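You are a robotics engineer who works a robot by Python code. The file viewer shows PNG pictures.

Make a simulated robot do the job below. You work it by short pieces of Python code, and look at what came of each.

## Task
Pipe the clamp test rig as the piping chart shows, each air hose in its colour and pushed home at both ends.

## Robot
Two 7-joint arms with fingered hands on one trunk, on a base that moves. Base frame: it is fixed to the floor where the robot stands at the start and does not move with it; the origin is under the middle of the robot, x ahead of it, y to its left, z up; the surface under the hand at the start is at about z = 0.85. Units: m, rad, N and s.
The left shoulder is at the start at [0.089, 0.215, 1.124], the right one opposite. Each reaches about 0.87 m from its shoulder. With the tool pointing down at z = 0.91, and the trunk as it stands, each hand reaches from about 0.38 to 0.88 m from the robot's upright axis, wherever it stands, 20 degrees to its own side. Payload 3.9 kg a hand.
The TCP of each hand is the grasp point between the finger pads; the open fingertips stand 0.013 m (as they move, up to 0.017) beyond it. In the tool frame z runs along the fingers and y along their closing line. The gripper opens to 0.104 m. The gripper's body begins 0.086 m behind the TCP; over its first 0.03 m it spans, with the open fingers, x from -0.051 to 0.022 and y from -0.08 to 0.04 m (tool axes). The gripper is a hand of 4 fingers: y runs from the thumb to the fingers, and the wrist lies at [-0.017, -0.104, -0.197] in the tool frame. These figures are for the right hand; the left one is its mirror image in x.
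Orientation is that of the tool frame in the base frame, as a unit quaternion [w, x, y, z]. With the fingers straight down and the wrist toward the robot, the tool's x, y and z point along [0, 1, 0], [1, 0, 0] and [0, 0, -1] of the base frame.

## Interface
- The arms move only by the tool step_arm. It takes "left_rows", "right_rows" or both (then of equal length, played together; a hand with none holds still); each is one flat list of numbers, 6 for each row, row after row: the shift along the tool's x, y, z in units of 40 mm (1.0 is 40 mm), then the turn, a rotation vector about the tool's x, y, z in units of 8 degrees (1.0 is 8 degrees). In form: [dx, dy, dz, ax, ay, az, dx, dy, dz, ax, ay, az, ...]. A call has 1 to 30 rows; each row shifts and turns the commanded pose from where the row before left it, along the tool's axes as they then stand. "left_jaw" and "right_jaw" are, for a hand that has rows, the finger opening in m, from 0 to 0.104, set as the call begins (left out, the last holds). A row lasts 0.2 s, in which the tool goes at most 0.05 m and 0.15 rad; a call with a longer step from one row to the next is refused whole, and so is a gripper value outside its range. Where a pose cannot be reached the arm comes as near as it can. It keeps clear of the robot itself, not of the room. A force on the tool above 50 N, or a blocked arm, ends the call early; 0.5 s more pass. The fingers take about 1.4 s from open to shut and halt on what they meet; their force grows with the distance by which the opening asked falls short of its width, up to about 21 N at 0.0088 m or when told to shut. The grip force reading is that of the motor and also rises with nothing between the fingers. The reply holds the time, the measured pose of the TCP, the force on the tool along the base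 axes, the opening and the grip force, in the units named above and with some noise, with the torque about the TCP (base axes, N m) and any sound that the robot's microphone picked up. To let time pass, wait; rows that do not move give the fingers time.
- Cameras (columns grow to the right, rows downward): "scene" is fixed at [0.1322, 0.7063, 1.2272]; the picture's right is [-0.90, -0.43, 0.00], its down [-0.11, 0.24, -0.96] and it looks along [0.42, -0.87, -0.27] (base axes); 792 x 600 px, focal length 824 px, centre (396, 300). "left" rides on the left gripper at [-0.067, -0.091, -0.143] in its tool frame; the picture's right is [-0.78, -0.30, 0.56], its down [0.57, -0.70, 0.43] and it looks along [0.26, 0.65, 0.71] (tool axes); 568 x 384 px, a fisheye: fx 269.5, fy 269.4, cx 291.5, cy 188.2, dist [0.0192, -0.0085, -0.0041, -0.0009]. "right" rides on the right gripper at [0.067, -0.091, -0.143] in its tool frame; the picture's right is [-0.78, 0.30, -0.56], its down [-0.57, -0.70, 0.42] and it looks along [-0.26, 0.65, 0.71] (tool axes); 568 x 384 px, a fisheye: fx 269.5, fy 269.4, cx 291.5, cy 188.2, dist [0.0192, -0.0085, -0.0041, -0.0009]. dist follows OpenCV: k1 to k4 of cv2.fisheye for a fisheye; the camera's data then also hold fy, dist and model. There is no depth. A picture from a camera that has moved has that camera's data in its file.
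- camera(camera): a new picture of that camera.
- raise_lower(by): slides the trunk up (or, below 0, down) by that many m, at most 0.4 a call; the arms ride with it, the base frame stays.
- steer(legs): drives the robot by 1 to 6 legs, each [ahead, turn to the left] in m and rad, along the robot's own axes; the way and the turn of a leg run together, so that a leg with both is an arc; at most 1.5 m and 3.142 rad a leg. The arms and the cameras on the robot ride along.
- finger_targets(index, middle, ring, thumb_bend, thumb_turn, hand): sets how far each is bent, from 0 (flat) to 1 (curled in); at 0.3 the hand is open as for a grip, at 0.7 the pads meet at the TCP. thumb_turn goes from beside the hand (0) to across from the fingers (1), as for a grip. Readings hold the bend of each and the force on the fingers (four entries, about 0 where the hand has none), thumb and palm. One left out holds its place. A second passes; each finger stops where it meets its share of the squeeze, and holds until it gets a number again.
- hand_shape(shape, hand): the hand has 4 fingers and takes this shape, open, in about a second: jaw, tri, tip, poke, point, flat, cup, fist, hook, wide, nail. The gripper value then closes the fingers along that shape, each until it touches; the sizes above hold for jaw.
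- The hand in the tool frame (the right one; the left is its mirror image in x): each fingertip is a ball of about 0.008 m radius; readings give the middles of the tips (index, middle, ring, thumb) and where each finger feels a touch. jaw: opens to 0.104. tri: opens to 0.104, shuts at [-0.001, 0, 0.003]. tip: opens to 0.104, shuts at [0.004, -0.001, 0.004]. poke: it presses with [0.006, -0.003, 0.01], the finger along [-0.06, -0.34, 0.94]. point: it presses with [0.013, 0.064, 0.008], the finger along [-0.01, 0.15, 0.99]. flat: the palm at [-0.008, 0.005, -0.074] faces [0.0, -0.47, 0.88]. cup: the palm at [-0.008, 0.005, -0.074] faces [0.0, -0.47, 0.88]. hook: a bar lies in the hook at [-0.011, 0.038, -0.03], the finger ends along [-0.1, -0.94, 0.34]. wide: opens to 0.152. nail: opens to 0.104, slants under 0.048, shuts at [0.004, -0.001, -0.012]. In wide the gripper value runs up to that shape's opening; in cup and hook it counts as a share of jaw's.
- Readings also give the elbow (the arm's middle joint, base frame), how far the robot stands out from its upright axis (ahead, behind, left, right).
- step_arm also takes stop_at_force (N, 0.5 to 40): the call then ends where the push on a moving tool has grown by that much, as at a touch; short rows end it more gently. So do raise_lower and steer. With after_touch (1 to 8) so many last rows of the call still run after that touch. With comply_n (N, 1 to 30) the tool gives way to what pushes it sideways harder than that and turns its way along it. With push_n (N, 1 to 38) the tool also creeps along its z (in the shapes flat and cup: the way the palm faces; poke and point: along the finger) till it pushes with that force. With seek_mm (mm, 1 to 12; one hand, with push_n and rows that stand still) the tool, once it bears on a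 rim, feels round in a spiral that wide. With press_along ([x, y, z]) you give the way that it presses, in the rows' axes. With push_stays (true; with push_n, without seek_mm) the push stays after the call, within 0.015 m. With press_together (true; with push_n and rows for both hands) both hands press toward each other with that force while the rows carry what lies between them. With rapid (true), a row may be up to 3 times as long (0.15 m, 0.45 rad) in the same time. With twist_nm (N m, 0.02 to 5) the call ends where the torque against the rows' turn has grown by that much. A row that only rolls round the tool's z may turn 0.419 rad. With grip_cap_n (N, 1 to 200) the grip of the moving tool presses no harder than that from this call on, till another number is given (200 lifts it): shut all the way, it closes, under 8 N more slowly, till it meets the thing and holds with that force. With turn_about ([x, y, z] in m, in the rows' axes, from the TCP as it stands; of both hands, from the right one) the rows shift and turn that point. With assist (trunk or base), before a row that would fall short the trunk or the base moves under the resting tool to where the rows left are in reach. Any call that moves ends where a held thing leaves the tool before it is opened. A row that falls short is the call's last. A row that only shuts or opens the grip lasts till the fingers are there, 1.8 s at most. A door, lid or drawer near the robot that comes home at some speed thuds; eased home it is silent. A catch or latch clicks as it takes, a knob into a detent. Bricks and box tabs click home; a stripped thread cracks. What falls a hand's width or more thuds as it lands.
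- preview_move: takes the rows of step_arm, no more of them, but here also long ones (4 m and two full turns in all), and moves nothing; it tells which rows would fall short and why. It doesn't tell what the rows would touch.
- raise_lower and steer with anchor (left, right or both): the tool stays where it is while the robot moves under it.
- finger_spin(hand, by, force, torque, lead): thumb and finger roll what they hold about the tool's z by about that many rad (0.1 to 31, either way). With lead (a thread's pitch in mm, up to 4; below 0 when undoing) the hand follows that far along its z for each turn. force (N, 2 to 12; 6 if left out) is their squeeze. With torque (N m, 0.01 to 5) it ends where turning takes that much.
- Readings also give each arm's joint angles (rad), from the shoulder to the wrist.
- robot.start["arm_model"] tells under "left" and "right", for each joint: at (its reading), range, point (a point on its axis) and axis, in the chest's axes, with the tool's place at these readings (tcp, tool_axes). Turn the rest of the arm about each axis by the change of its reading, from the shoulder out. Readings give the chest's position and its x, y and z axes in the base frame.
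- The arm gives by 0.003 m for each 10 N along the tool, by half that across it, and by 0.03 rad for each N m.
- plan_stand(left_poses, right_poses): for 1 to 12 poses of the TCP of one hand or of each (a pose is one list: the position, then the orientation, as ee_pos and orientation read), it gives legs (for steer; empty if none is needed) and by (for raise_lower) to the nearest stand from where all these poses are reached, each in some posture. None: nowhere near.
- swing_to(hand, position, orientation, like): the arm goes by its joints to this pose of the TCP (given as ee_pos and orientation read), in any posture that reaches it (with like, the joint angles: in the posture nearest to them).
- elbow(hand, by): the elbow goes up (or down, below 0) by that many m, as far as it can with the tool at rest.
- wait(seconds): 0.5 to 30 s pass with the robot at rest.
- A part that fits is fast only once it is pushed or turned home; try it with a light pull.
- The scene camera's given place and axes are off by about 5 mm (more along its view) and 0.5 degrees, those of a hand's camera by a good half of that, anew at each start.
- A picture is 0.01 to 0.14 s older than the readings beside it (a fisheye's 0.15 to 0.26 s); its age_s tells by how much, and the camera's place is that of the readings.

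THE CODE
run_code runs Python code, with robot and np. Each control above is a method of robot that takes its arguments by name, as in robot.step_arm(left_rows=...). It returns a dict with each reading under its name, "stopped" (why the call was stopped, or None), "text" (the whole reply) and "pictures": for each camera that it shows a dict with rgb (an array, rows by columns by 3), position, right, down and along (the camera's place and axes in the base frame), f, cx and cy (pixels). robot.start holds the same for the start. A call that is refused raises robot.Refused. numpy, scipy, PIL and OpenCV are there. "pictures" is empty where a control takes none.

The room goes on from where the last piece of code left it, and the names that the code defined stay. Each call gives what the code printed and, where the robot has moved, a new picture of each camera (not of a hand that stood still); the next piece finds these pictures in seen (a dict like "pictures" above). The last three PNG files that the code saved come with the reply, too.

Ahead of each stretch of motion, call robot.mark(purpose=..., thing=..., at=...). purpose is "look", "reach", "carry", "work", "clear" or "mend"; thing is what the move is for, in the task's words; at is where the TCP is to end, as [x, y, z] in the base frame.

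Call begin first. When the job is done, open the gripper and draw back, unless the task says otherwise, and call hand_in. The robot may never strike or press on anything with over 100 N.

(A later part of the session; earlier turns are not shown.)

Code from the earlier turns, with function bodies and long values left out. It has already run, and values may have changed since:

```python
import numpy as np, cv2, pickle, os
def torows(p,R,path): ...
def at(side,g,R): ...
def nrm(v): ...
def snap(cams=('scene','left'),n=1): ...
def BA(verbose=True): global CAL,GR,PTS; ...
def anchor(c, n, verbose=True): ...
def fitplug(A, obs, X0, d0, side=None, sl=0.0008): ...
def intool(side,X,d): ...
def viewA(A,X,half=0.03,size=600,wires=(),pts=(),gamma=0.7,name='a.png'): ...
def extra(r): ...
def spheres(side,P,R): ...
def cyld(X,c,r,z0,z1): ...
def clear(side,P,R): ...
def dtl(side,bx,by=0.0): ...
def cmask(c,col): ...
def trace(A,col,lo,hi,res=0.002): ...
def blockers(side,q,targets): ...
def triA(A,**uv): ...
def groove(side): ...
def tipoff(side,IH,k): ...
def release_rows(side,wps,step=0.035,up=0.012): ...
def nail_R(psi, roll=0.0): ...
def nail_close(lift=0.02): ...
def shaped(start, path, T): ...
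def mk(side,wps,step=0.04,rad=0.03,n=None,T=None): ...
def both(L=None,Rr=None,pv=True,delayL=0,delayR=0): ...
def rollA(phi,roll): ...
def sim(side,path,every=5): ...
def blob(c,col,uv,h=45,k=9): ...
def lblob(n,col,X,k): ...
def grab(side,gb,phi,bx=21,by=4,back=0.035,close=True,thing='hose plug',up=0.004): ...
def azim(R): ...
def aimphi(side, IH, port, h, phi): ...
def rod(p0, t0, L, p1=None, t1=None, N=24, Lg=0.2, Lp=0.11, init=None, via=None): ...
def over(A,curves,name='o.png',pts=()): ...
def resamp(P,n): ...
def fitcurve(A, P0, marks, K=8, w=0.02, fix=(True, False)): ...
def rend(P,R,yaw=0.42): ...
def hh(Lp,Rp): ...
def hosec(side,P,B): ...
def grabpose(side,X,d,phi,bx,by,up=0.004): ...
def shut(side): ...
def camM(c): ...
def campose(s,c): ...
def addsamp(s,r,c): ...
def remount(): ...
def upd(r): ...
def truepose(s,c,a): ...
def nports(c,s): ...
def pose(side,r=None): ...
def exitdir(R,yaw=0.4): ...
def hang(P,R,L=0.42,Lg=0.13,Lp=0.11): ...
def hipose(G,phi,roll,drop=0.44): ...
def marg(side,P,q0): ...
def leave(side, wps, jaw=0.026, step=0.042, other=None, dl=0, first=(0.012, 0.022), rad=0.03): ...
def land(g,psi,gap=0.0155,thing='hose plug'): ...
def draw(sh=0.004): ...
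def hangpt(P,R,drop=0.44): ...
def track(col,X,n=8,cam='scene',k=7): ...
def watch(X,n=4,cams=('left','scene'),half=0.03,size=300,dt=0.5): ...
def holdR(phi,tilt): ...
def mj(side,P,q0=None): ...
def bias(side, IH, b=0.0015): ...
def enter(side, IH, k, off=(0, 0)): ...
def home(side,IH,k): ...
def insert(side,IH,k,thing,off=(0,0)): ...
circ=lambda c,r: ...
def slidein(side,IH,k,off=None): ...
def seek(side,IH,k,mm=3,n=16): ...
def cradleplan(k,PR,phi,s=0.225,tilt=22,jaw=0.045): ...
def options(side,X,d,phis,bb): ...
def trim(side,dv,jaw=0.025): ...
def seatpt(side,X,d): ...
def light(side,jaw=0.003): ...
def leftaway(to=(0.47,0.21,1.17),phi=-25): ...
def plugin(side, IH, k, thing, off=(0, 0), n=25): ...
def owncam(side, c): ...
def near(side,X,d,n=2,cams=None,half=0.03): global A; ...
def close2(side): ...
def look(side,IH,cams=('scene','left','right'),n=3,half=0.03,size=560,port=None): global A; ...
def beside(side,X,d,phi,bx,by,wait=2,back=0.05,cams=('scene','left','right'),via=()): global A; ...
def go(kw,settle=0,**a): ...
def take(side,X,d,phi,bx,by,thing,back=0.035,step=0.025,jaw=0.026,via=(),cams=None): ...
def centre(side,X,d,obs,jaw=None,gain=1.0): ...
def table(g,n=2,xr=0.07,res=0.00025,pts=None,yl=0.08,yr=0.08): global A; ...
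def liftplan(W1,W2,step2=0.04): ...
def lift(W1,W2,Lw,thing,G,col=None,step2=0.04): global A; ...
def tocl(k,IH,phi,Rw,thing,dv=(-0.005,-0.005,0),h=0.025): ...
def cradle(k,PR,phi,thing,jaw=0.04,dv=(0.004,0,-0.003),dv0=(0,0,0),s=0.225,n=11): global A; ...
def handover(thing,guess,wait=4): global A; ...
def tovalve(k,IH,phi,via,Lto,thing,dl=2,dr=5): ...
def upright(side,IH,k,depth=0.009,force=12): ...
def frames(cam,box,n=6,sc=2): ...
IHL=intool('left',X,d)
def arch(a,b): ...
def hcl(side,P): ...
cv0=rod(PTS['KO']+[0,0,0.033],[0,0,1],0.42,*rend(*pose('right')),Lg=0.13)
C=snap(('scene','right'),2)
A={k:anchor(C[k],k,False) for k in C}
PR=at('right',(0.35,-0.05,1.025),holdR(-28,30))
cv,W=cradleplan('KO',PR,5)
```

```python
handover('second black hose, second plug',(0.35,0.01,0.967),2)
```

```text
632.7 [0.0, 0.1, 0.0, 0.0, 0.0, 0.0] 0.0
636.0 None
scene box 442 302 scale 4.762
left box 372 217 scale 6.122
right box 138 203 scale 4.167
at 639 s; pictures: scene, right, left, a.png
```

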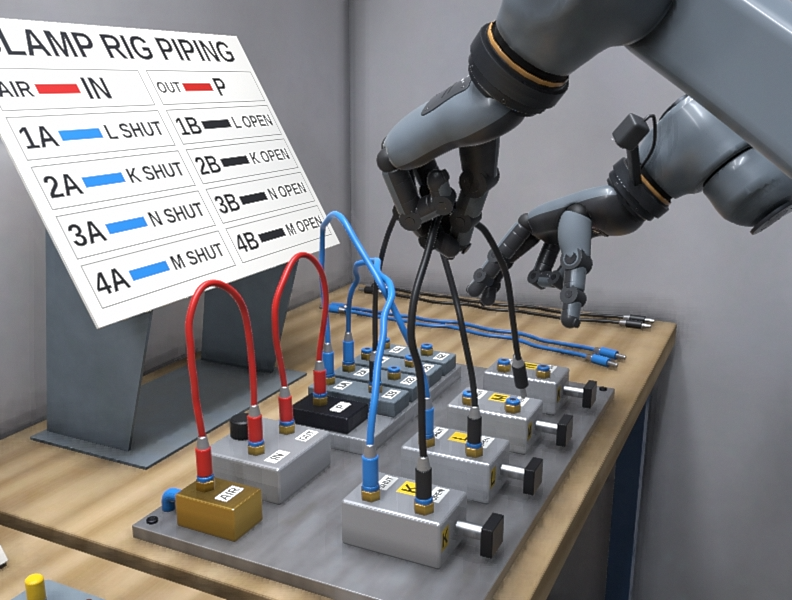

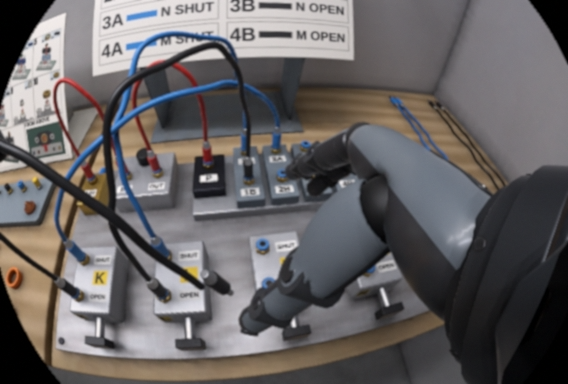

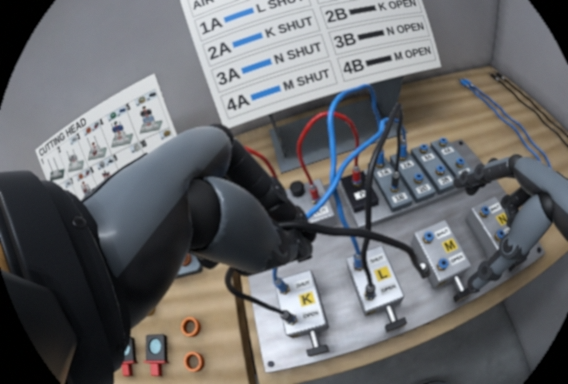

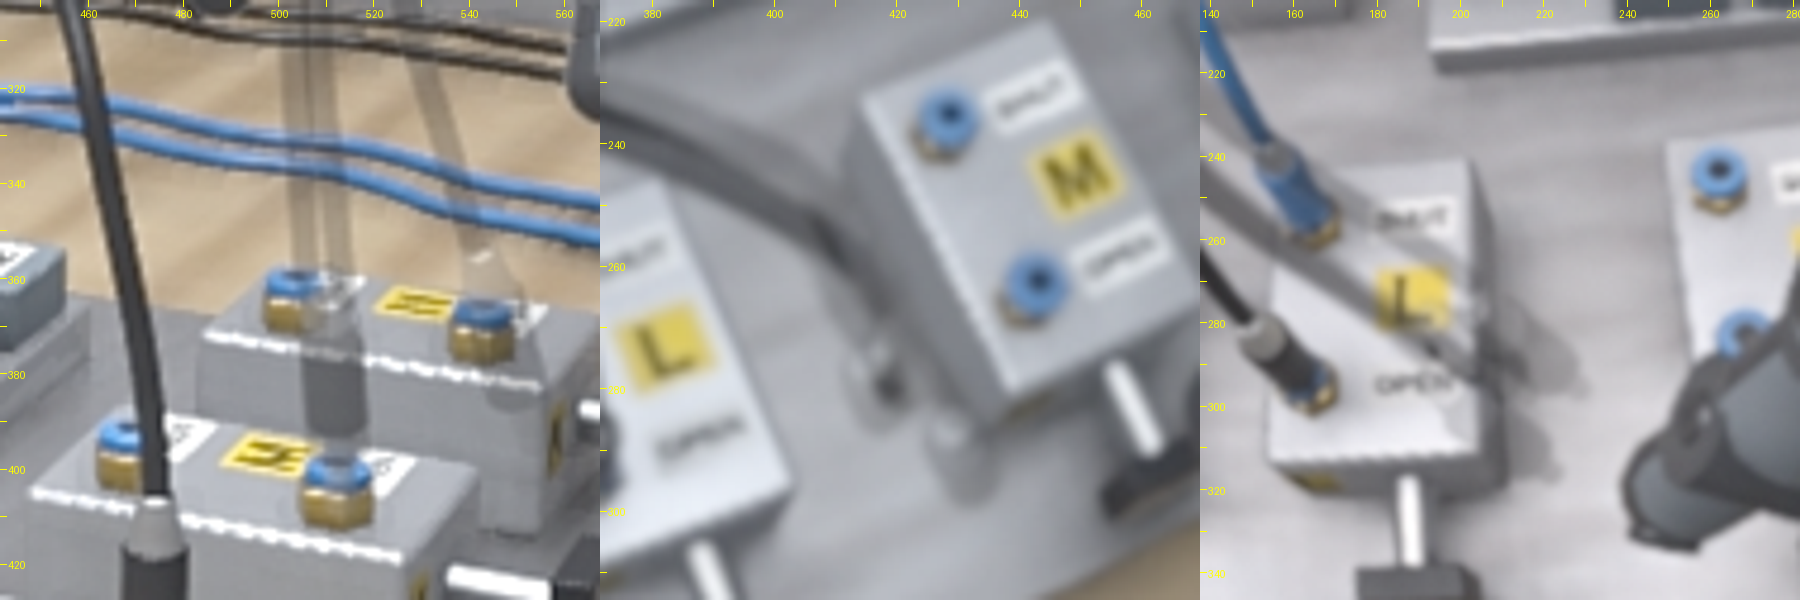

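```python
X=triA(A,scene=(521,378),left=(422,279),right=(210,293));d=nrm([-0.04,-0.28,-0.95])
SKIP=set()
P,Rg,ring=grabpose('right',X,d,0,13,9);print(P,mj('right',(P,Rg)),{k:v for k,v in clear('right',P,Rg).items() if v[0]<0.03},hcl('right',(P,Rg)))
beside('right',X,d,0,14,9,wait=8,back=0.055)
```

```text
tri [0.3364 0.0128 0.9584] [array([-2.9, -0.9]), array([0.8, 1. ]), array([0.3, 1.6])]
[0.3337 0.0145 0.9654] (0.58, 6) {} {'L-': 0.022, 'L+': 0.03, 'K+': 0.091}
rows 12 hand-hand (0.117, 6, 14, 22)
  right {} q [ 0.49  0.71 -1.36  2.   -0.15 -1.34  1.53] elbow [ 0.1  -0.38  1.2 ]
right t 646.2  [ 0.3337 -0.0411  0.972 ] F [0.3, 0.4, -0.4] ff [0.0, 0.0, 0.0, 0.0, 0.1] 
scene {'tip': (520.3, 398.9), 'front': (519.1, 387.7), 'rear': (517.0, 366.4), 'top': (516.1, 357.3)}
left {'tip': (424.4, 284.5), 'front': (423.7, 282.3), 'rear': (422.1, 277.6), 'top': (421.4, 275.4)}
right {'tip': (207.6, 216.9), 'front': (210.6, 206.3), 'rear': (217.0, 183.6), 'top': (220.3, 172.8)}
scene box 481 340 scale 8.108
left box 394 252 scale 10.714
right box 162 144 scale 5.882
at 654 s; pictures: scene, right, a.png
```

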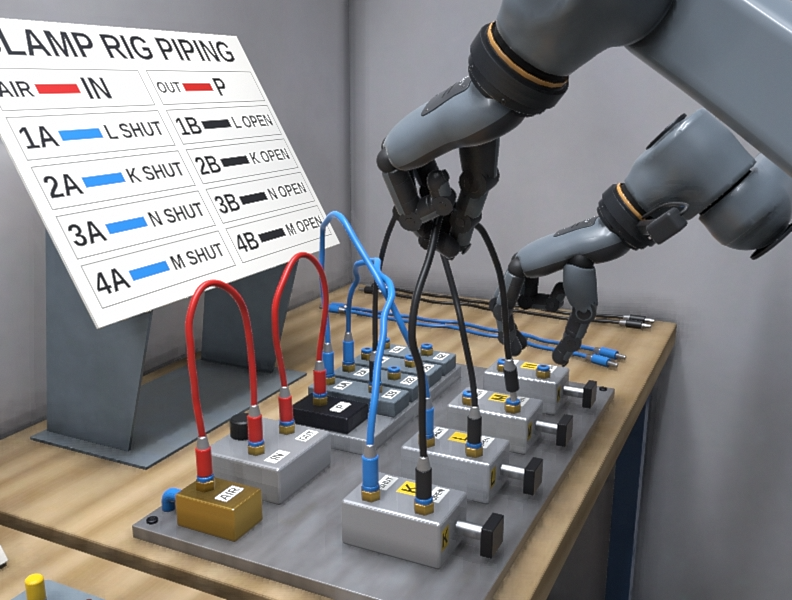

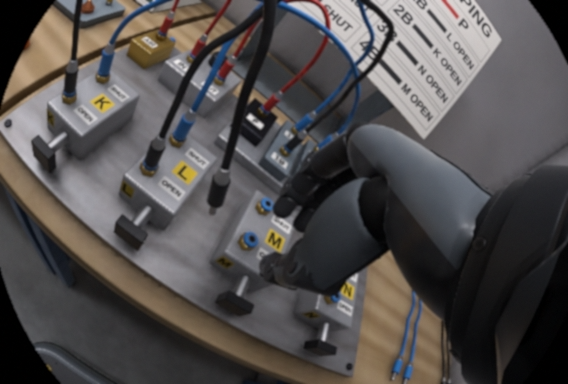

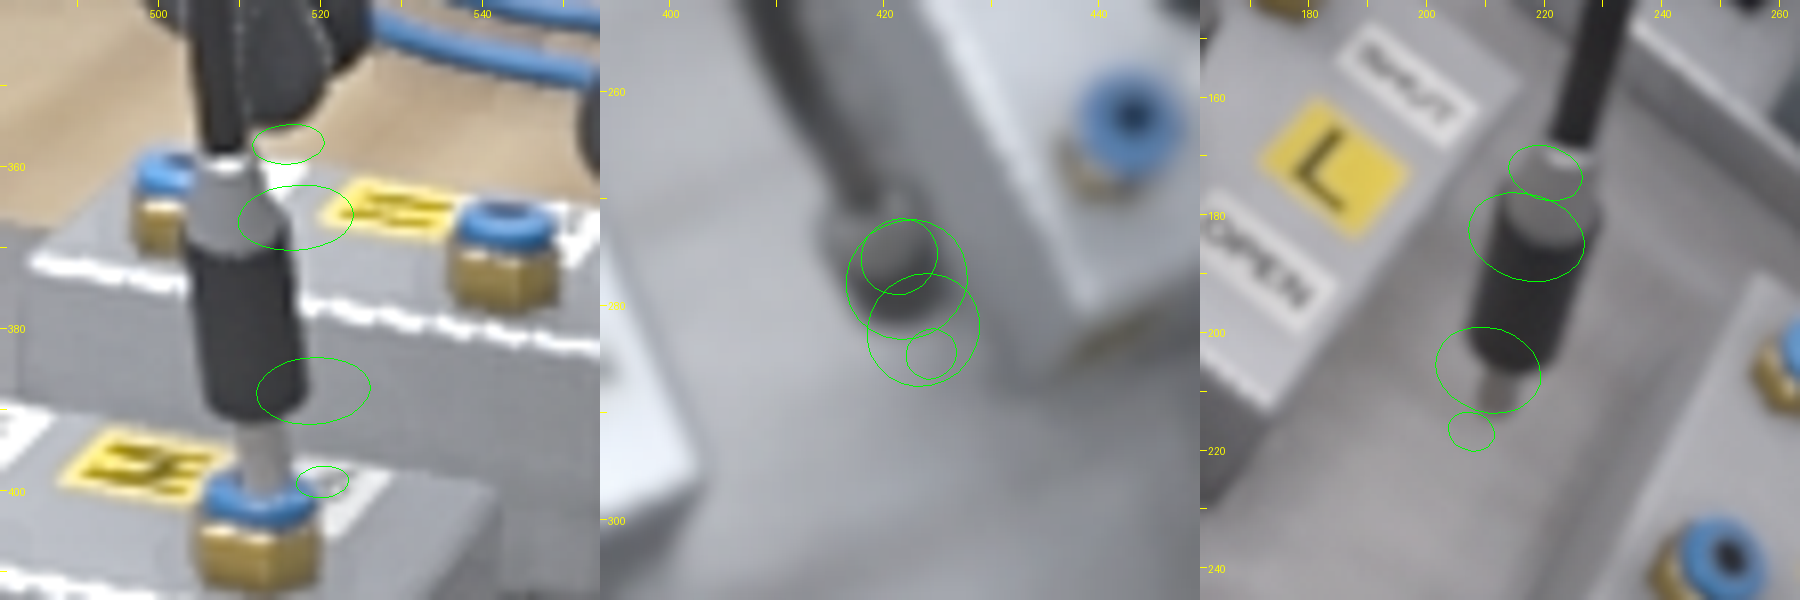

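```python
X,d=fitplug(A,[('scene','tip',(513,399),.7),('scene','front',(512,388),.5),('scene','rear',(509.7,367.5),.6),('scene','top',(508.5,359),.6),('right','rear',(221,178.5),.6),('right','front',(214.3,200.5),.7),('right','tip',(212,211),.7),('right','top',(224.3,168.7),.7),('left','rear',(419.7,274.5),.9)],X,d)
take('right',X,d,0,14,9,'second black hose, second plug',back=0.02)
```

```text
res [-0.4  0.4 -0.7  0.3 -0.  -0.5  0.5 -1.2 -0.5  0.5  0.4  0.7 -0.3  0.7 -0.8 -0.6 -0.2 -1.9  0.   0. ]
centre [0.3436 0.0123 0.9564] dir [-0.026 -0.294 -0.955] tip [0.343  0.005  0.9325]
rows 5 hand-hand (0.086, 4, 0, 3)
  right {} q [ 0.55  0.52 -1.4   1.84 -0.16 -1.39  1.54] elbow [ 0.11 -0.33  1.18]
right t 656.0  [0.3404 0.0141 0.9631] F [1.1, 0.6, 0.3] ff [0.1, 0.0, 0.0, 0.0, 0.1] 
off [0.2 0.1 0.2]
scene {'tip': (512.7, 399.3), 'front': (511.7, 388.2), 'rear': (509.7, 367.2), 'top': (508.8, 358.3)}
right {'tip': (269.7, 254.5), 'front': (275.5, 246.2), 'rear': (288.0, 228.6), 'top': (293.9, 220.2)}
scene box 479 346 scale 9.677
right box 239 195 scale 7.143
centre [-1.3  1.8  6.6] at tips [-0.6  2.3  4. ] dir [-0.24 -0.15  0.96]
at 656 s; pictures: scene, right, a.png
```

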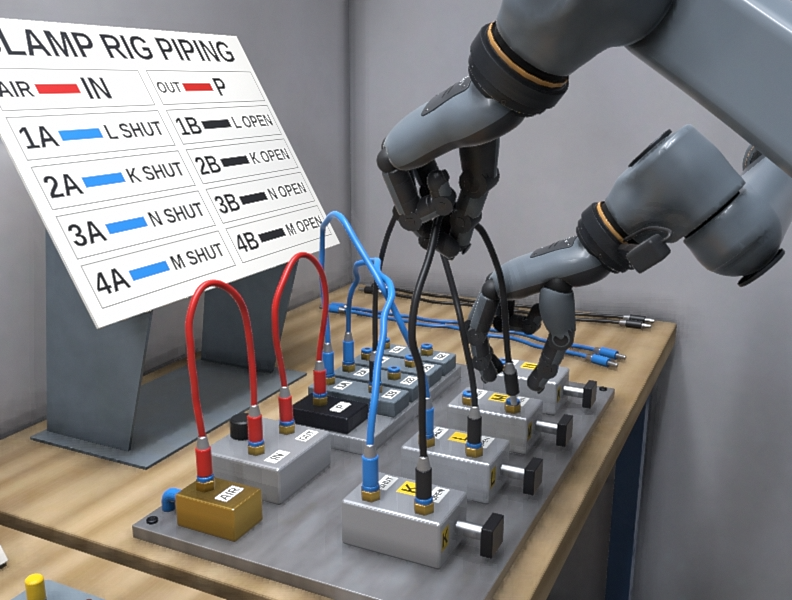

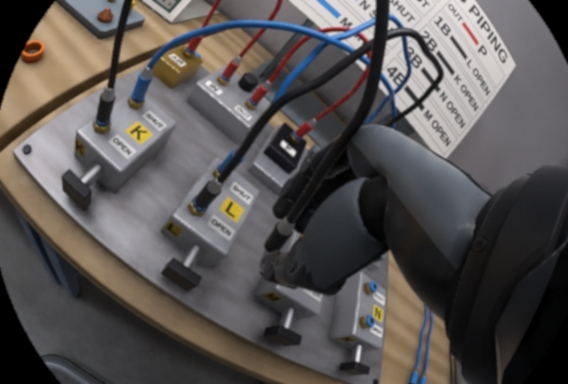

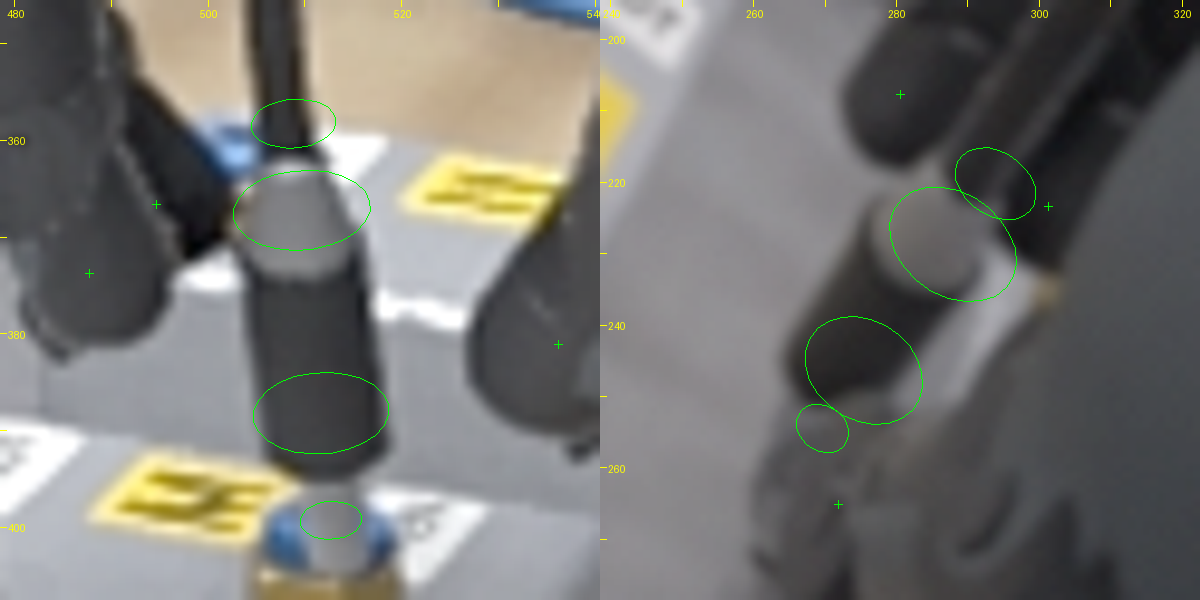

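```python
X1,d1=fitplug(A,[('scene','tip',(513.3,402.7),.7),('scene','front',(512,391.3),.5),('scene','rear',(509.3,370.5),.6),('scene','top',(508,361.5),.6),('right','rear',(284.2,227.5),.6),('right','front',(272.5,245),.8),('right','top',(290.3,219),.8)],X,d);seatpt('right',X1,d1);print((X1-X)*1000)
near('right',X1,d1,n=3)
```

```text
res [-0.4 -0.6 -0.8 -0.4 -0.8 -0.9 -0.5 -0.8 -0.4  0.8 -1.2  1.6 -0.6  0.4 -0.1  0. ]
centre [0.3433 0.0144 0.9543] dir [-0.057 -0.291 -0.955] tip [0.3419 0.0071 0.9304]
centre [0.9 1.4 8.5] at tips [2.  2.2 4. ] dir [-0.23 -0.19  0.95]
[-0.3272  2.0483 -2.0556]
scene {'tip': (513.0, 402.3), 'front': (511.6, 391.1), 'rear': (508.8, 370.0), 'top': (507.7, 361.0)}
right {'tip': (265.6, 254.9), 'front': (271.5, 246.3), 'rear': (283.9, 228.0), 'top': (289.8, 219.3)}
scene box 479 349 scale 9.677
right box 235 195 scale 7.143
centre [0.9 1.4 8.5] at tips [2.  2.2 4. ] dir [-0.23 -0.19  0.95]
at 656 s; pictures: a.png
```

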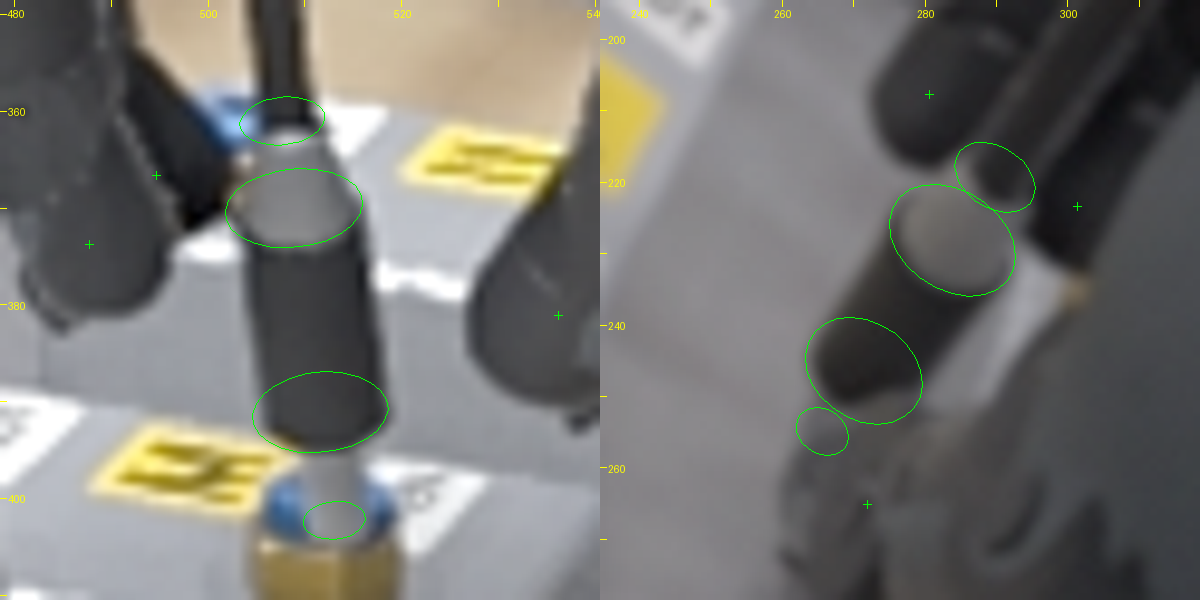

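```python
P,Rg,ring=grabpose('right',X,d,0,19,9,up=0.003)
m=mk('right',[(P,Rg)],n=3);go(both(None,m),settle=4);upd(robot.wait(seconds=1.5))
near('right',X,d,n=3)
```

```text
rows 3 hand-hand (0.088, 0, 0, 3)
  right {} q [ 0.51  0.56 -1.36  1.87 -0.18 -1.3   1.57] elbow [ 0.1  -0.34  1.18]
right t 657.8  [0.3395 0.0149 0.9632] F [-0.5, 0.0, -1.2] ff [0.0, 0.0, 0.0, 0.1, 0.1] 
scene {'tip': (512.7, 399.3), 'front': (511.7, 388.2), 'rear': (509.7, 367.2), 'top': (508.8, 358.3)}
right {'tip': (274.3, 254.9), 'front': (278.9, 246.2), 'rear': (288.7, 227.5), 'top': (293.4, 218.6)}
scene box 479 346 scale 9.677
right box 242 196 scale 7.317
centre [-2.5  3.   6.3] at tips [-1.7  3.4  4. ] dir [-0.32 -0.15  0.94]
at 659 s; pictures: scene, right, a.png
```

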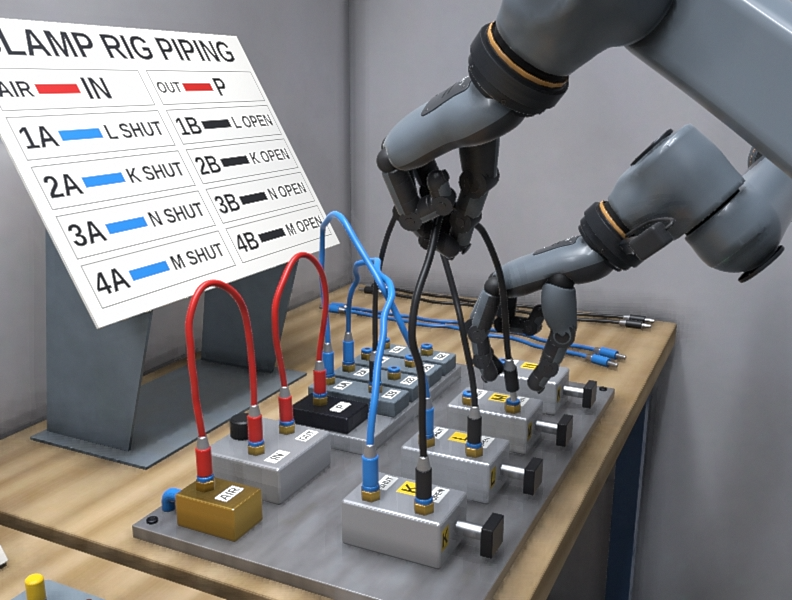

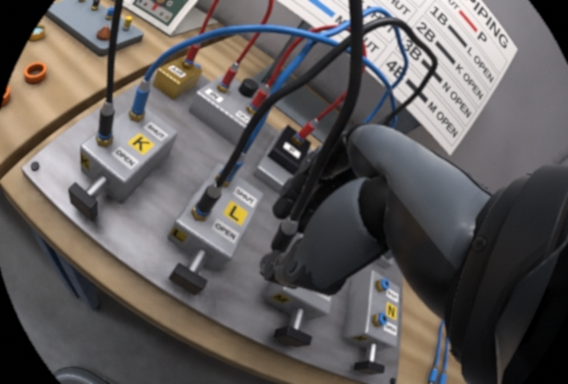

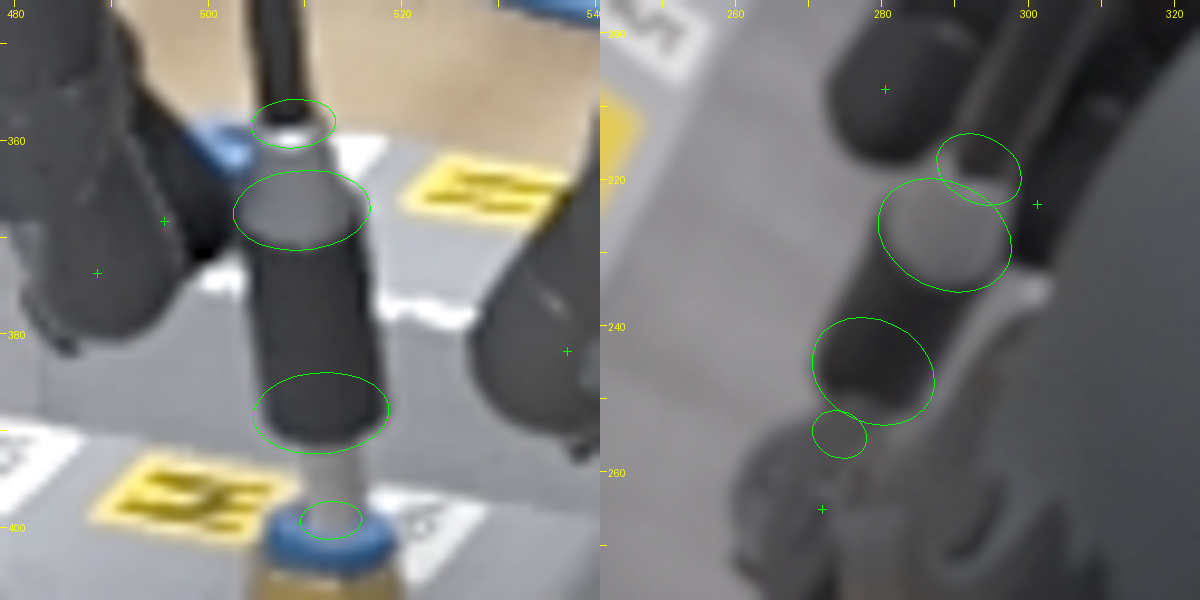

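```python
print(close2('right'));near('right',X,d,n=3,cams=('scene','left','right'))
```

```text
light t 660.9 0.0067 [3.0, 3.2, 0.0, 0.1, 5.9, 0.0] [[0.0074, 0.0122, 0.0039], [-0.0116, 0.0104, 0.0024], [-0.0301, -0.0073, -0.0582], [0.0007, -0.0102, 0.0032]]
t 661.6 grip [8.9, 11.6, 0.0, 0.1, 18.1, 0.1] [[0.0077, 0.0102, 0.0028], [-0.0105, 0.0097, 0.0046], [-0.0302, -0.0066, -0.063], [0.0, -0.0084, 0.0017]]
True
scene {'tip': (512.7, 399.3), 'front': (511.7, 388.2), 'rear': (509.7, 367.2), 'top': (508.8, 358.3)}
left {'tip': (422.3, 279.8), 'front': (421.5, 277.6), 'rear': (419.7, 273.0), 'top': (418.8, 270.9)}
right {'tip': (274.3, 254.9), 'front': (278.9, 246.2), 'rear': (288.7, 227.5), 'top': (293.4, 218.6)}
scene box 479 346 scale 9.677
left box 396 251 scale 12.5
right box 242 196 scale 7.317
centre [-2.5  3.   6.3] at tips [-1.7  3.4  4. ] dir [-0.32 -0.15  0.94]
at 662 s; pictures: scene, right, a.png
```

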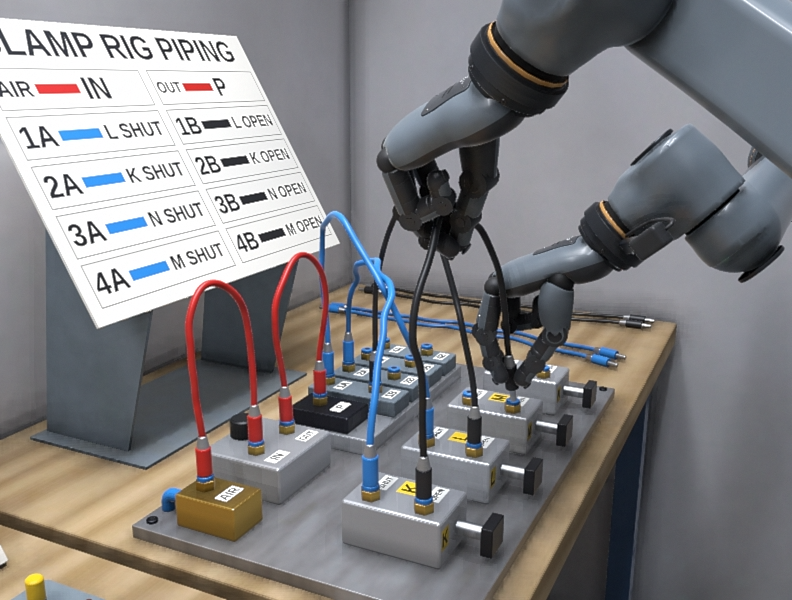

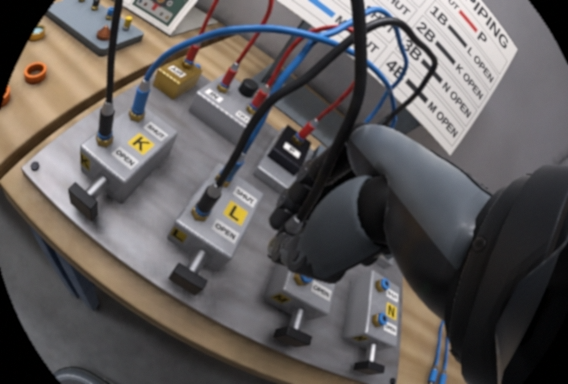

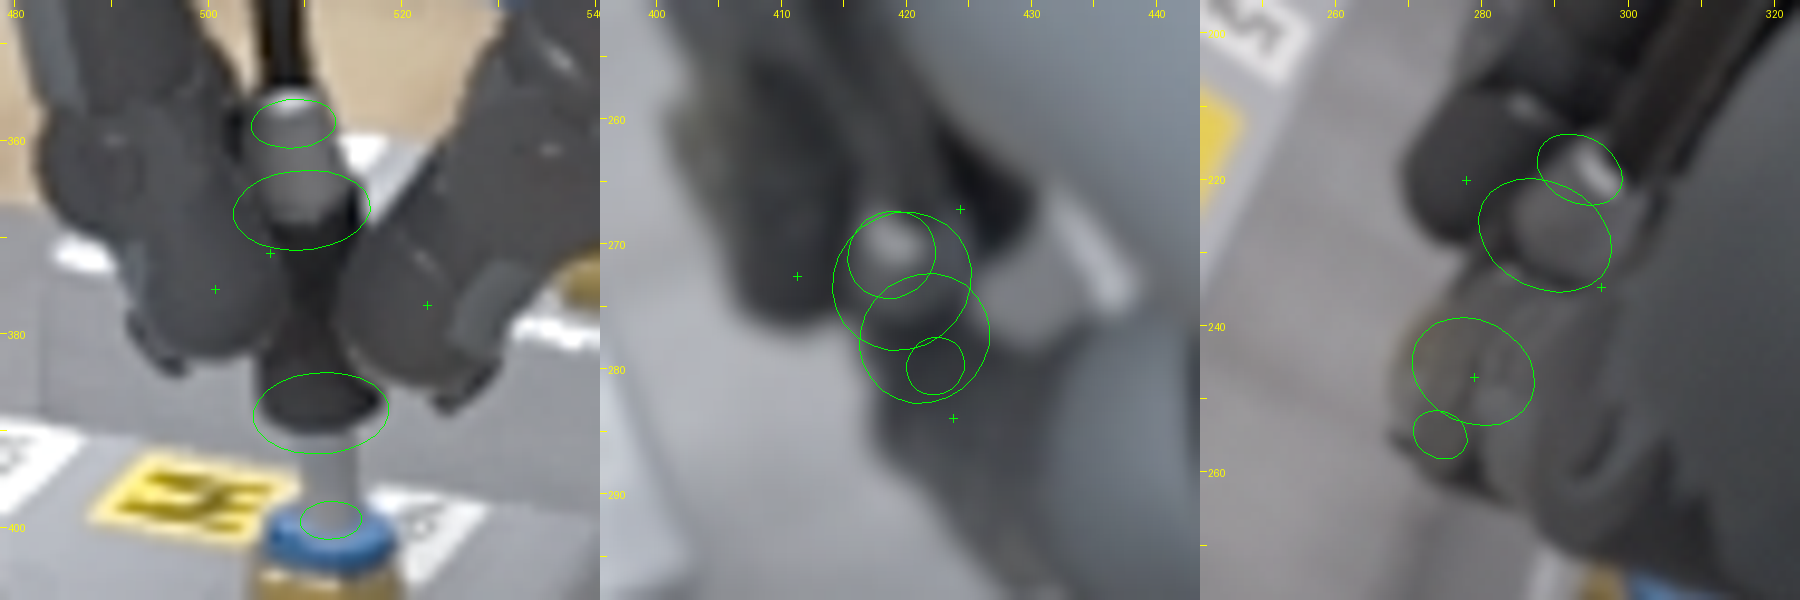

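```python
X,d=fitplug(A,[('scene','tip',(512.5,398),.6),('scene','front',(511.5,386.7),.6),('scene','rear',(509.5,365),.6),('scene','top',(508.5,355.8),.6),('left','top',(419.3,269),.9),('right','rear',(291,226.3),.7),('right','top',(297,217.5),.7)],X,d,side='right',sl=0.002)
IHR=intool('right',X,d);SKIP={'B2'}
for phi in (-25,-15,-5,5,15):
    Pi=aimphi('right',IHR,PTS['B2'],-0.014,phi);print(phi,{k:v for k,v in clear('right',*Pi).items() if v[0]<0.025},mj('right',Pi),hcl('right',Pi))
```

```text
res [ 0.1  0.3 -0.  -0.1 -0.1 -0.1  0.1 -0.1  0.5  0.4  0.3 -0.  -0.4 -0.2 -0.7  0.3 -0.  -0.1 -0.1]
in tool: centre [-2.6  3.5  4.6] dir [-0.279 -0.164  0.946]
centre [0.3439 0.0122 0.9581] dir [-0.043 -0.251 -0.967] tip [0.3428 0.006  0.9339]
-25 {'blocks': (0.015, 12), 'ports': (0.02, 1)} (0.91, 2) {'L-': 0.024, 'L+': 0.043, 'K+': 0.02}
-15 {'blocks': (0.015, 12), 'ports': (0.02, 1)} (0.98, 2) {'L-': 0.032, 'L+': 0.045, 'K+': 0.018}
-5 {'blocks': (0.015, 12), 'ports': (0.021, 1)} (1.04, 2) {'L-': 0.03, 'L+': 0.043, 'K+': 0.016}
5 {'blocks': (0.015, 12), 'ports': (0.02, 5)} (1.1, 2) {'L-': 0.029, 'L+': 0.039, 'K+': 0.016}
15 {'blocks': (0.015, 12), 'ports': (0.018, 5)} (1.14, 4) {'L-': 0.026, 'L+': 0.037, 'K+': 0.015}
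at 662 s; pictures: none, as the robot has not moved
```

```python
X,d=tovalve('B2',IHR,5,[aimphi('right',IHR,(0.385,-0.06,0.91),0.065,0)],((0.38,0.19,1.2),-15),'second black hose to 2B',dl=3,dr=4)
```

```text
rows 14 hand-hand (0.082, 0, 13, 21)
  left {} q [ 0.19  0.62 -0.08  2.33  0.82 -1.59  0.49] elbow [0.03 0.39 1.18]
  right {} q [ 0.62  0.72 -1.22  1.46  0.06 -0.51  1.53] elbow [ 0.13 -0.37  1.23]
  n 7 margin 0.14 row 2 joint 4 end q [ 0.19  0.62 -0.08  2.33  0.82 -1.59  0.49] elbow [0.03 0.39 1.18]
left t 666.3  [0.3776 0.1903 1.1984] F [0.7, -0.4, -0.5] ff [0.0, 0.2, 0.1, 0.0, 0.1] 
right t 666.3  [ 0.5048 -0.0796  0.9452] F [-0.3, 0.4, -0.5] ff [10.1, 13.3, 0.0, 0.1, 18.0] 
scene {'tip': (393.5, 362.9), 'front': (393.6, 352.0), 'rear': (393.8, 331.4), 'top': (393.9, 322.8)} port [393.4 367.1]
left {'tip': (412.3, 165.8), 'front': (412.4, 161.7), 'rear': (412.5, 153.7), 'top': (412.5, 150.2)} port [412.1 167.5]
right {'tip': (275.6, 254.7), 'front': (281.0, 246.0), 'rear': (292.6, 227.4), 'top': (298.1, 218.6)} port [273.1 257.5]
scene box 367 322 scale 10.769
left box 398 146 scale 20.0
right box 242 203 scale 7.0
tip off [ 0.1 -0.5  4.8] [[0.0077, 0.0102, 0.0028], [-0.0105, 0.0097, 0.0046], [-0.0304, -0.0043, -0.0639], [0.0, -0.0084, 0.0017]]
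at 666 s; pictures: scene, right, left, a.png
```

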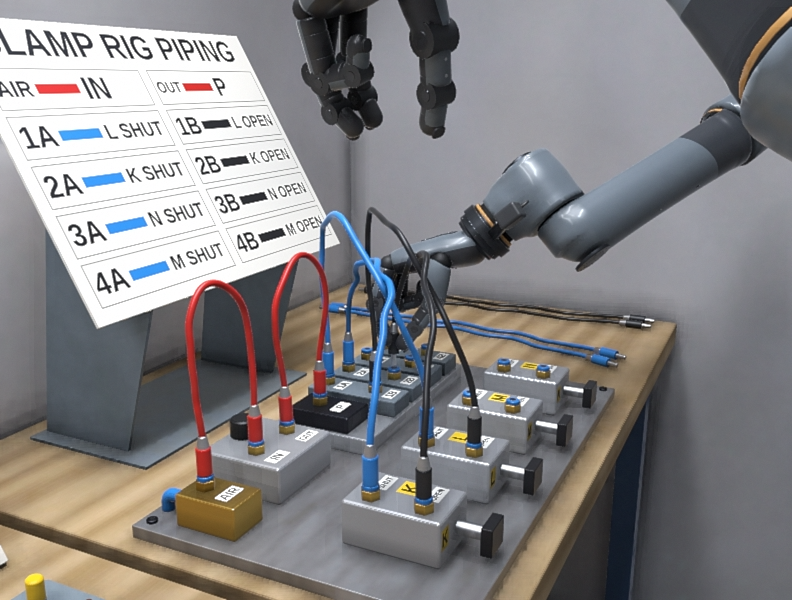

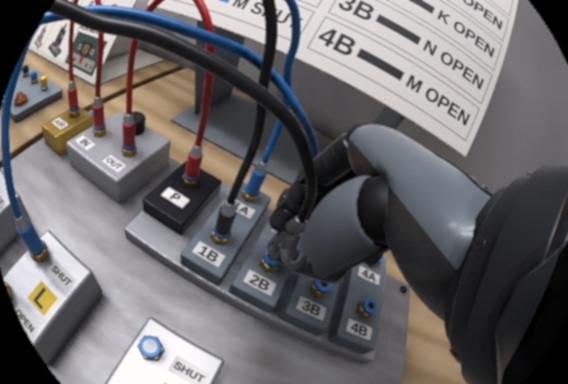

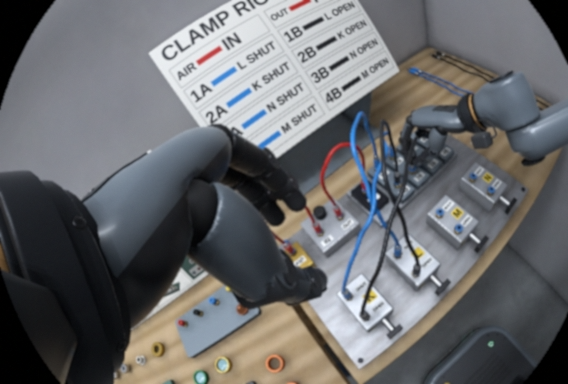

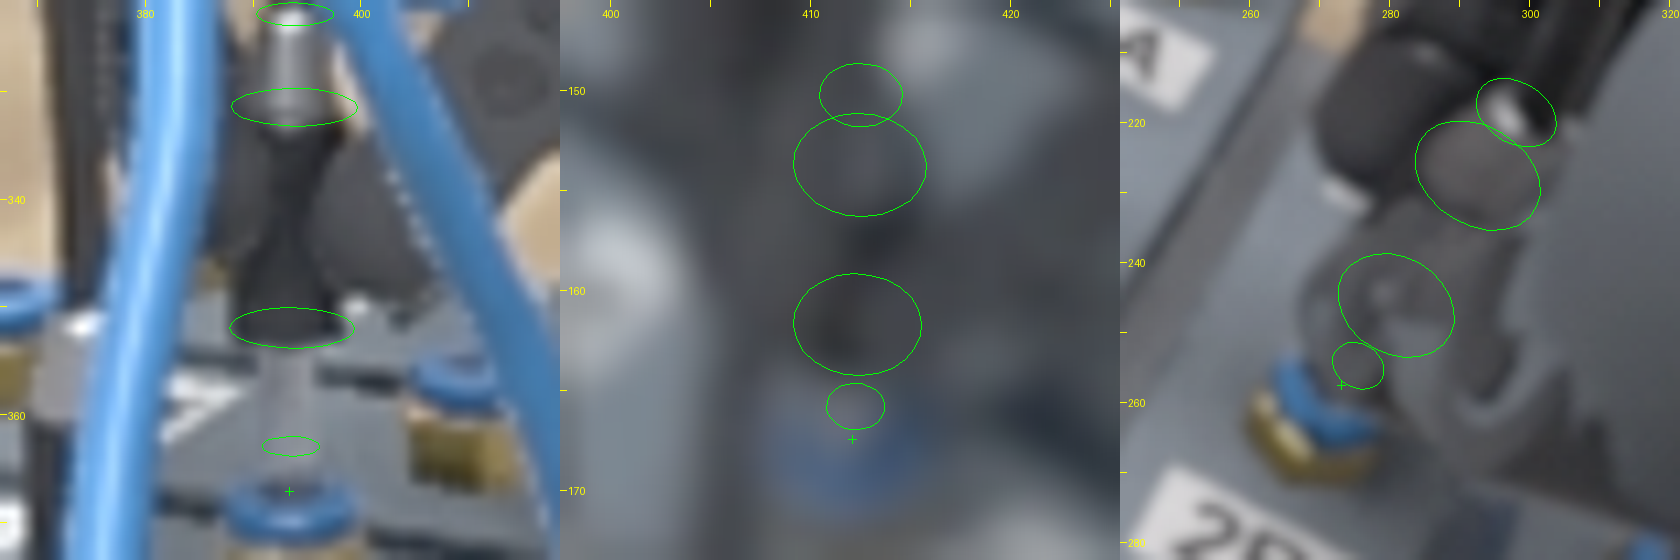

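```python
h=plugin('right',IHR,'B2','second black hose into 2B',(0.0004,0))
X,d=look('right',IHR,cams=('scene','right'),port='B2')
```

```text
seek t 673.5 stopped in row 1 (right hand): it sank and bears again, or is held from two sides; the commanded pose is now the measured one [  3.7   5.4 -15.6] [-2.5, 0.5, 6.0] None [  2.7   5.3 -20.5]
['the right tool went since the first touch: [0.0018, 0.0051, -0.0156]']
[16.6, 19.5, 0.1, 0.0, 22.0, 0.1]
scene {'tip': (388.3, 381.2), 'front': (388.8, 370.3), 'rear': (389.7, 349.9), 'top': (390.1, 341.3)} port [393.4 367.1]
right {'tip': (275.9, 254.3), 'front': (281.3, 245.6), 'rear': (292.9, 227.1), 'top': (298.4, 218.3)} port [287.1 250. ]
scene box 362 340 scale 10.769
right box 243 202 scale 7.0
tip off [  3.7   5.4 -15.6] [[0.0073, 0.0141, 0.0041], [-0.011, 0.0092, 0.0044], [-0.0304, -0.0043, -0.0639], [0.002, -0.0042, -0.0007]]
at 673 s; pictures: scene, right, a.png
```

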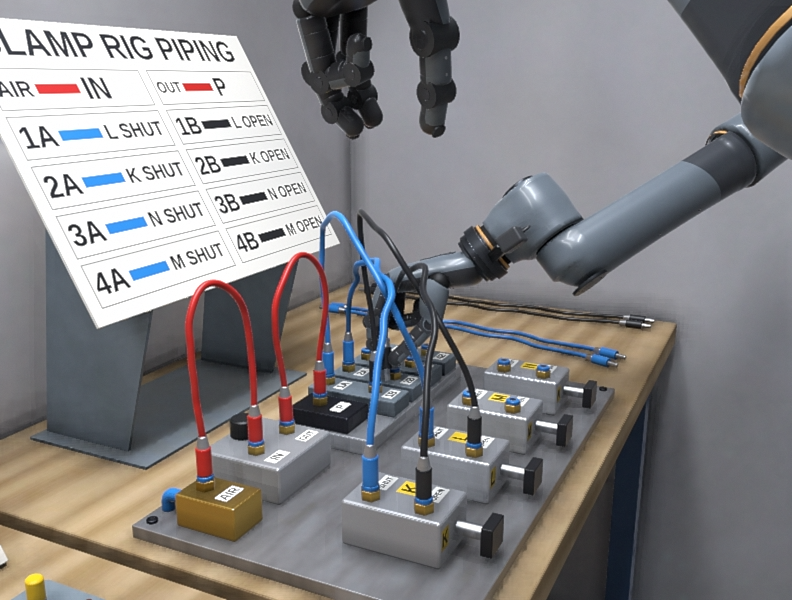

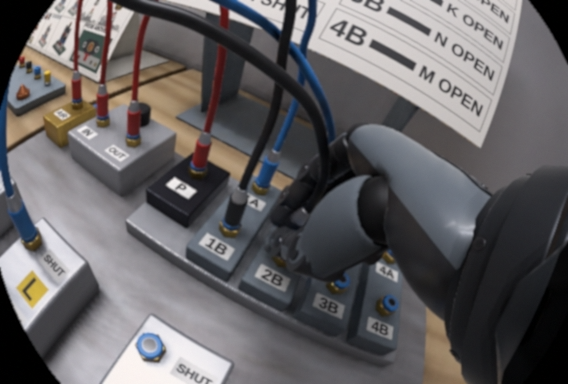

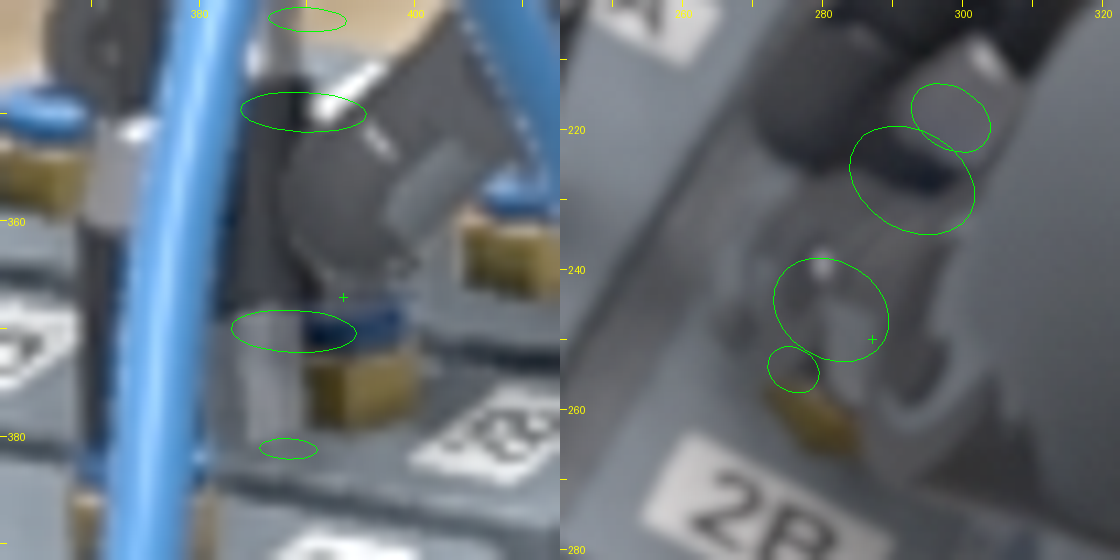

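```python
p,R=pose('right')
robot.mark(purpose='mend',thing='second black hose into 2B',at=[float(v) for v in p+[-0.002,-0.009,0.019]])
path=[(p+[0,0.0005,0.008],R),(p+[0,0.0005,0.017],R),(p+[-0.001,-0.004,0.020],R),(p+[-0.002,-0.009,0.020],R)]
r=upd(robot.step_arm(right_rows=torows(p,R,path)+[0.]*18));print(r['right_force'],r['right_finger forces'],r['right_fingertips'])
X,d=look('right',IHR,port='B2',n=6,size=600)
```

```text
[-0.2, 0.3, 0.1] [16.6, 19.9, 0.0, 0.0, 19.0, 0.0] [[0.0073, 0.0141, 0.0041], [-0.011, 0.0092, 0.0044], [-0.0304, -0.0043, -0.0639], [0.002, -0.0042, -0.0007]]
scene {'tip': (393.3, 364.4), 'front': (393.7, 353.5), 'rear': (394.6, 333.0), 'top': (395.0, 324.4)} port [393.4 367.1]
left {'tip': (412.7, 165.7), 'front': (413.0, 161.6), 'rear': (413.6, 153.7), 'top': (413.9, 150.3)} port [412.3 167.7]
right {'tip': (275.8, 254.9), 'front': (281.3, 246.2), 'rear': (293.0, 227.6), 'top': (298.5, 218.7)} port [270.1 255.6]
scene box 367 324 scale 11.538
left box 399 146 scale 21.429
right box 243 203 scale 7.5
tip off [ 1.9 -3.6  1.8] [[0.0073, 0.0141, 0.0041], [-0.011, 0.0092, 0.0044], [-0.0304, -0.0043, -0.0639], [0.002, -0.0042, -0.0007]]
at 681 s; pictures: scene, right, a.png
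```

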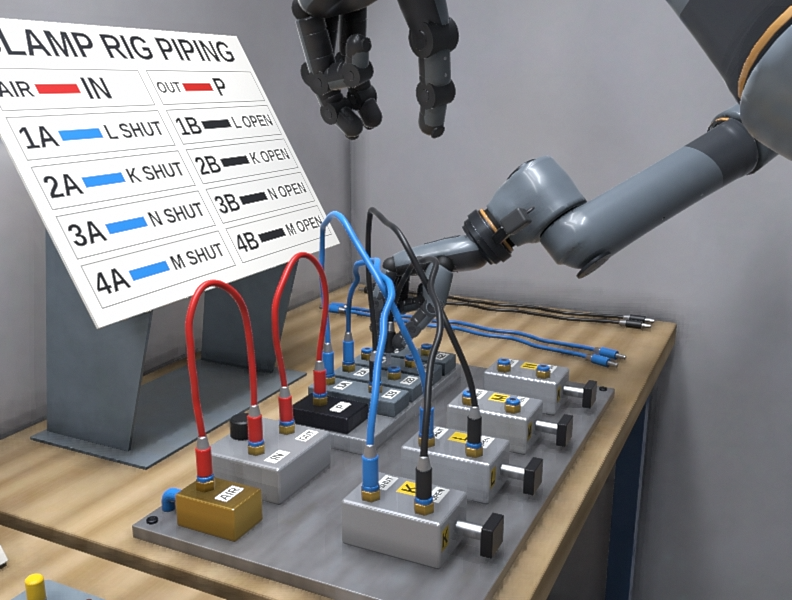

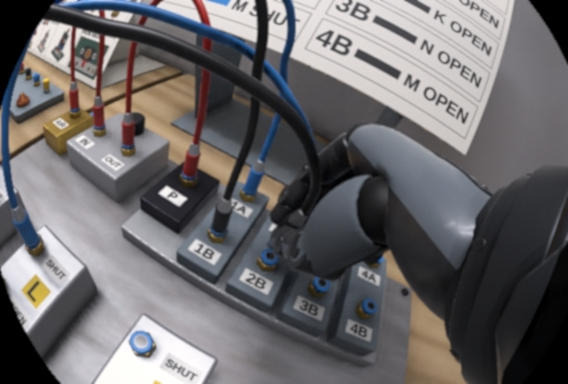

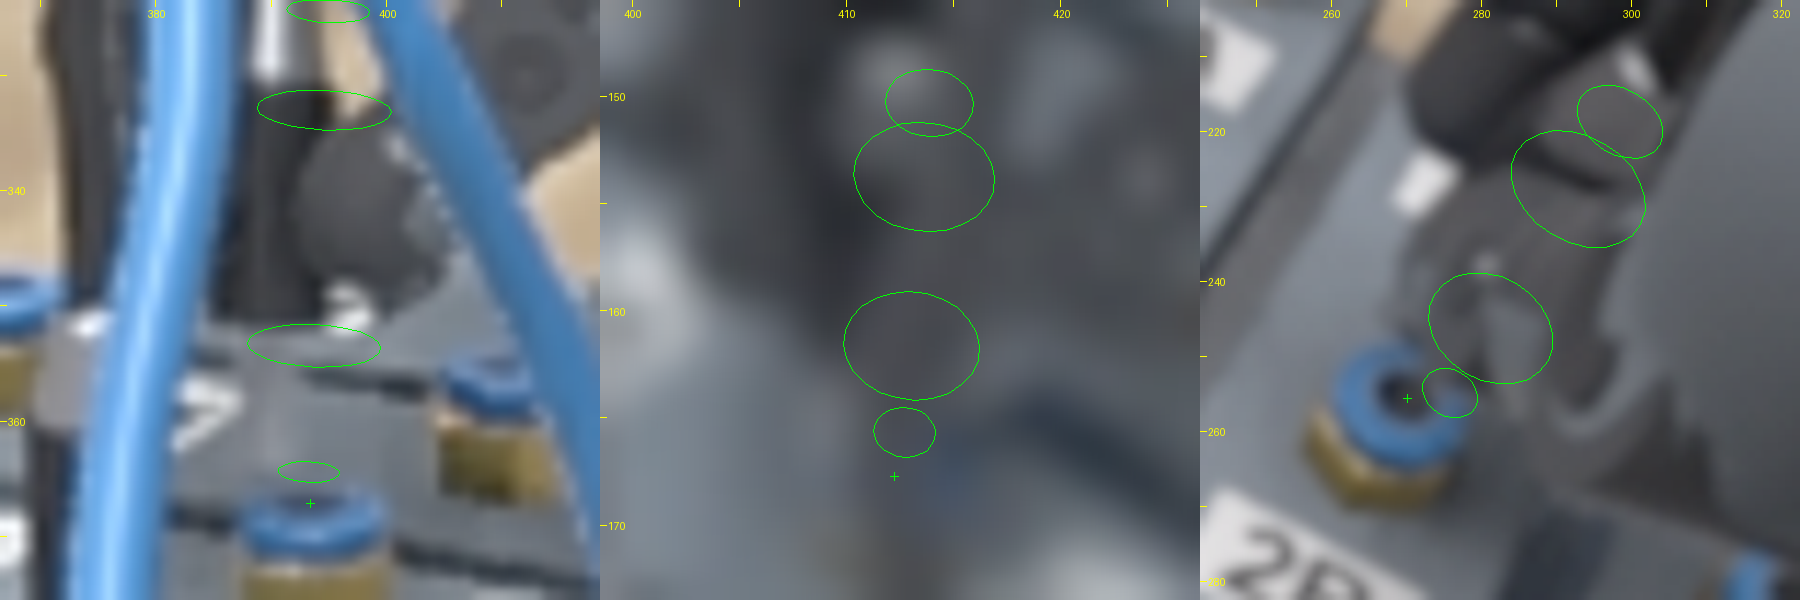

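```python
C=snap(('scene','right'),10);A={k:anchor(C[k],k,False) for k in C}
viewA(A,PTS['B2']+[0.002,0,0.024],0.032,850,gamma=0.55)
```

```text
scene box 363 318 scale 15.179
right box 236 192 scale 9.659
at 690 s; pictures: a.png
```

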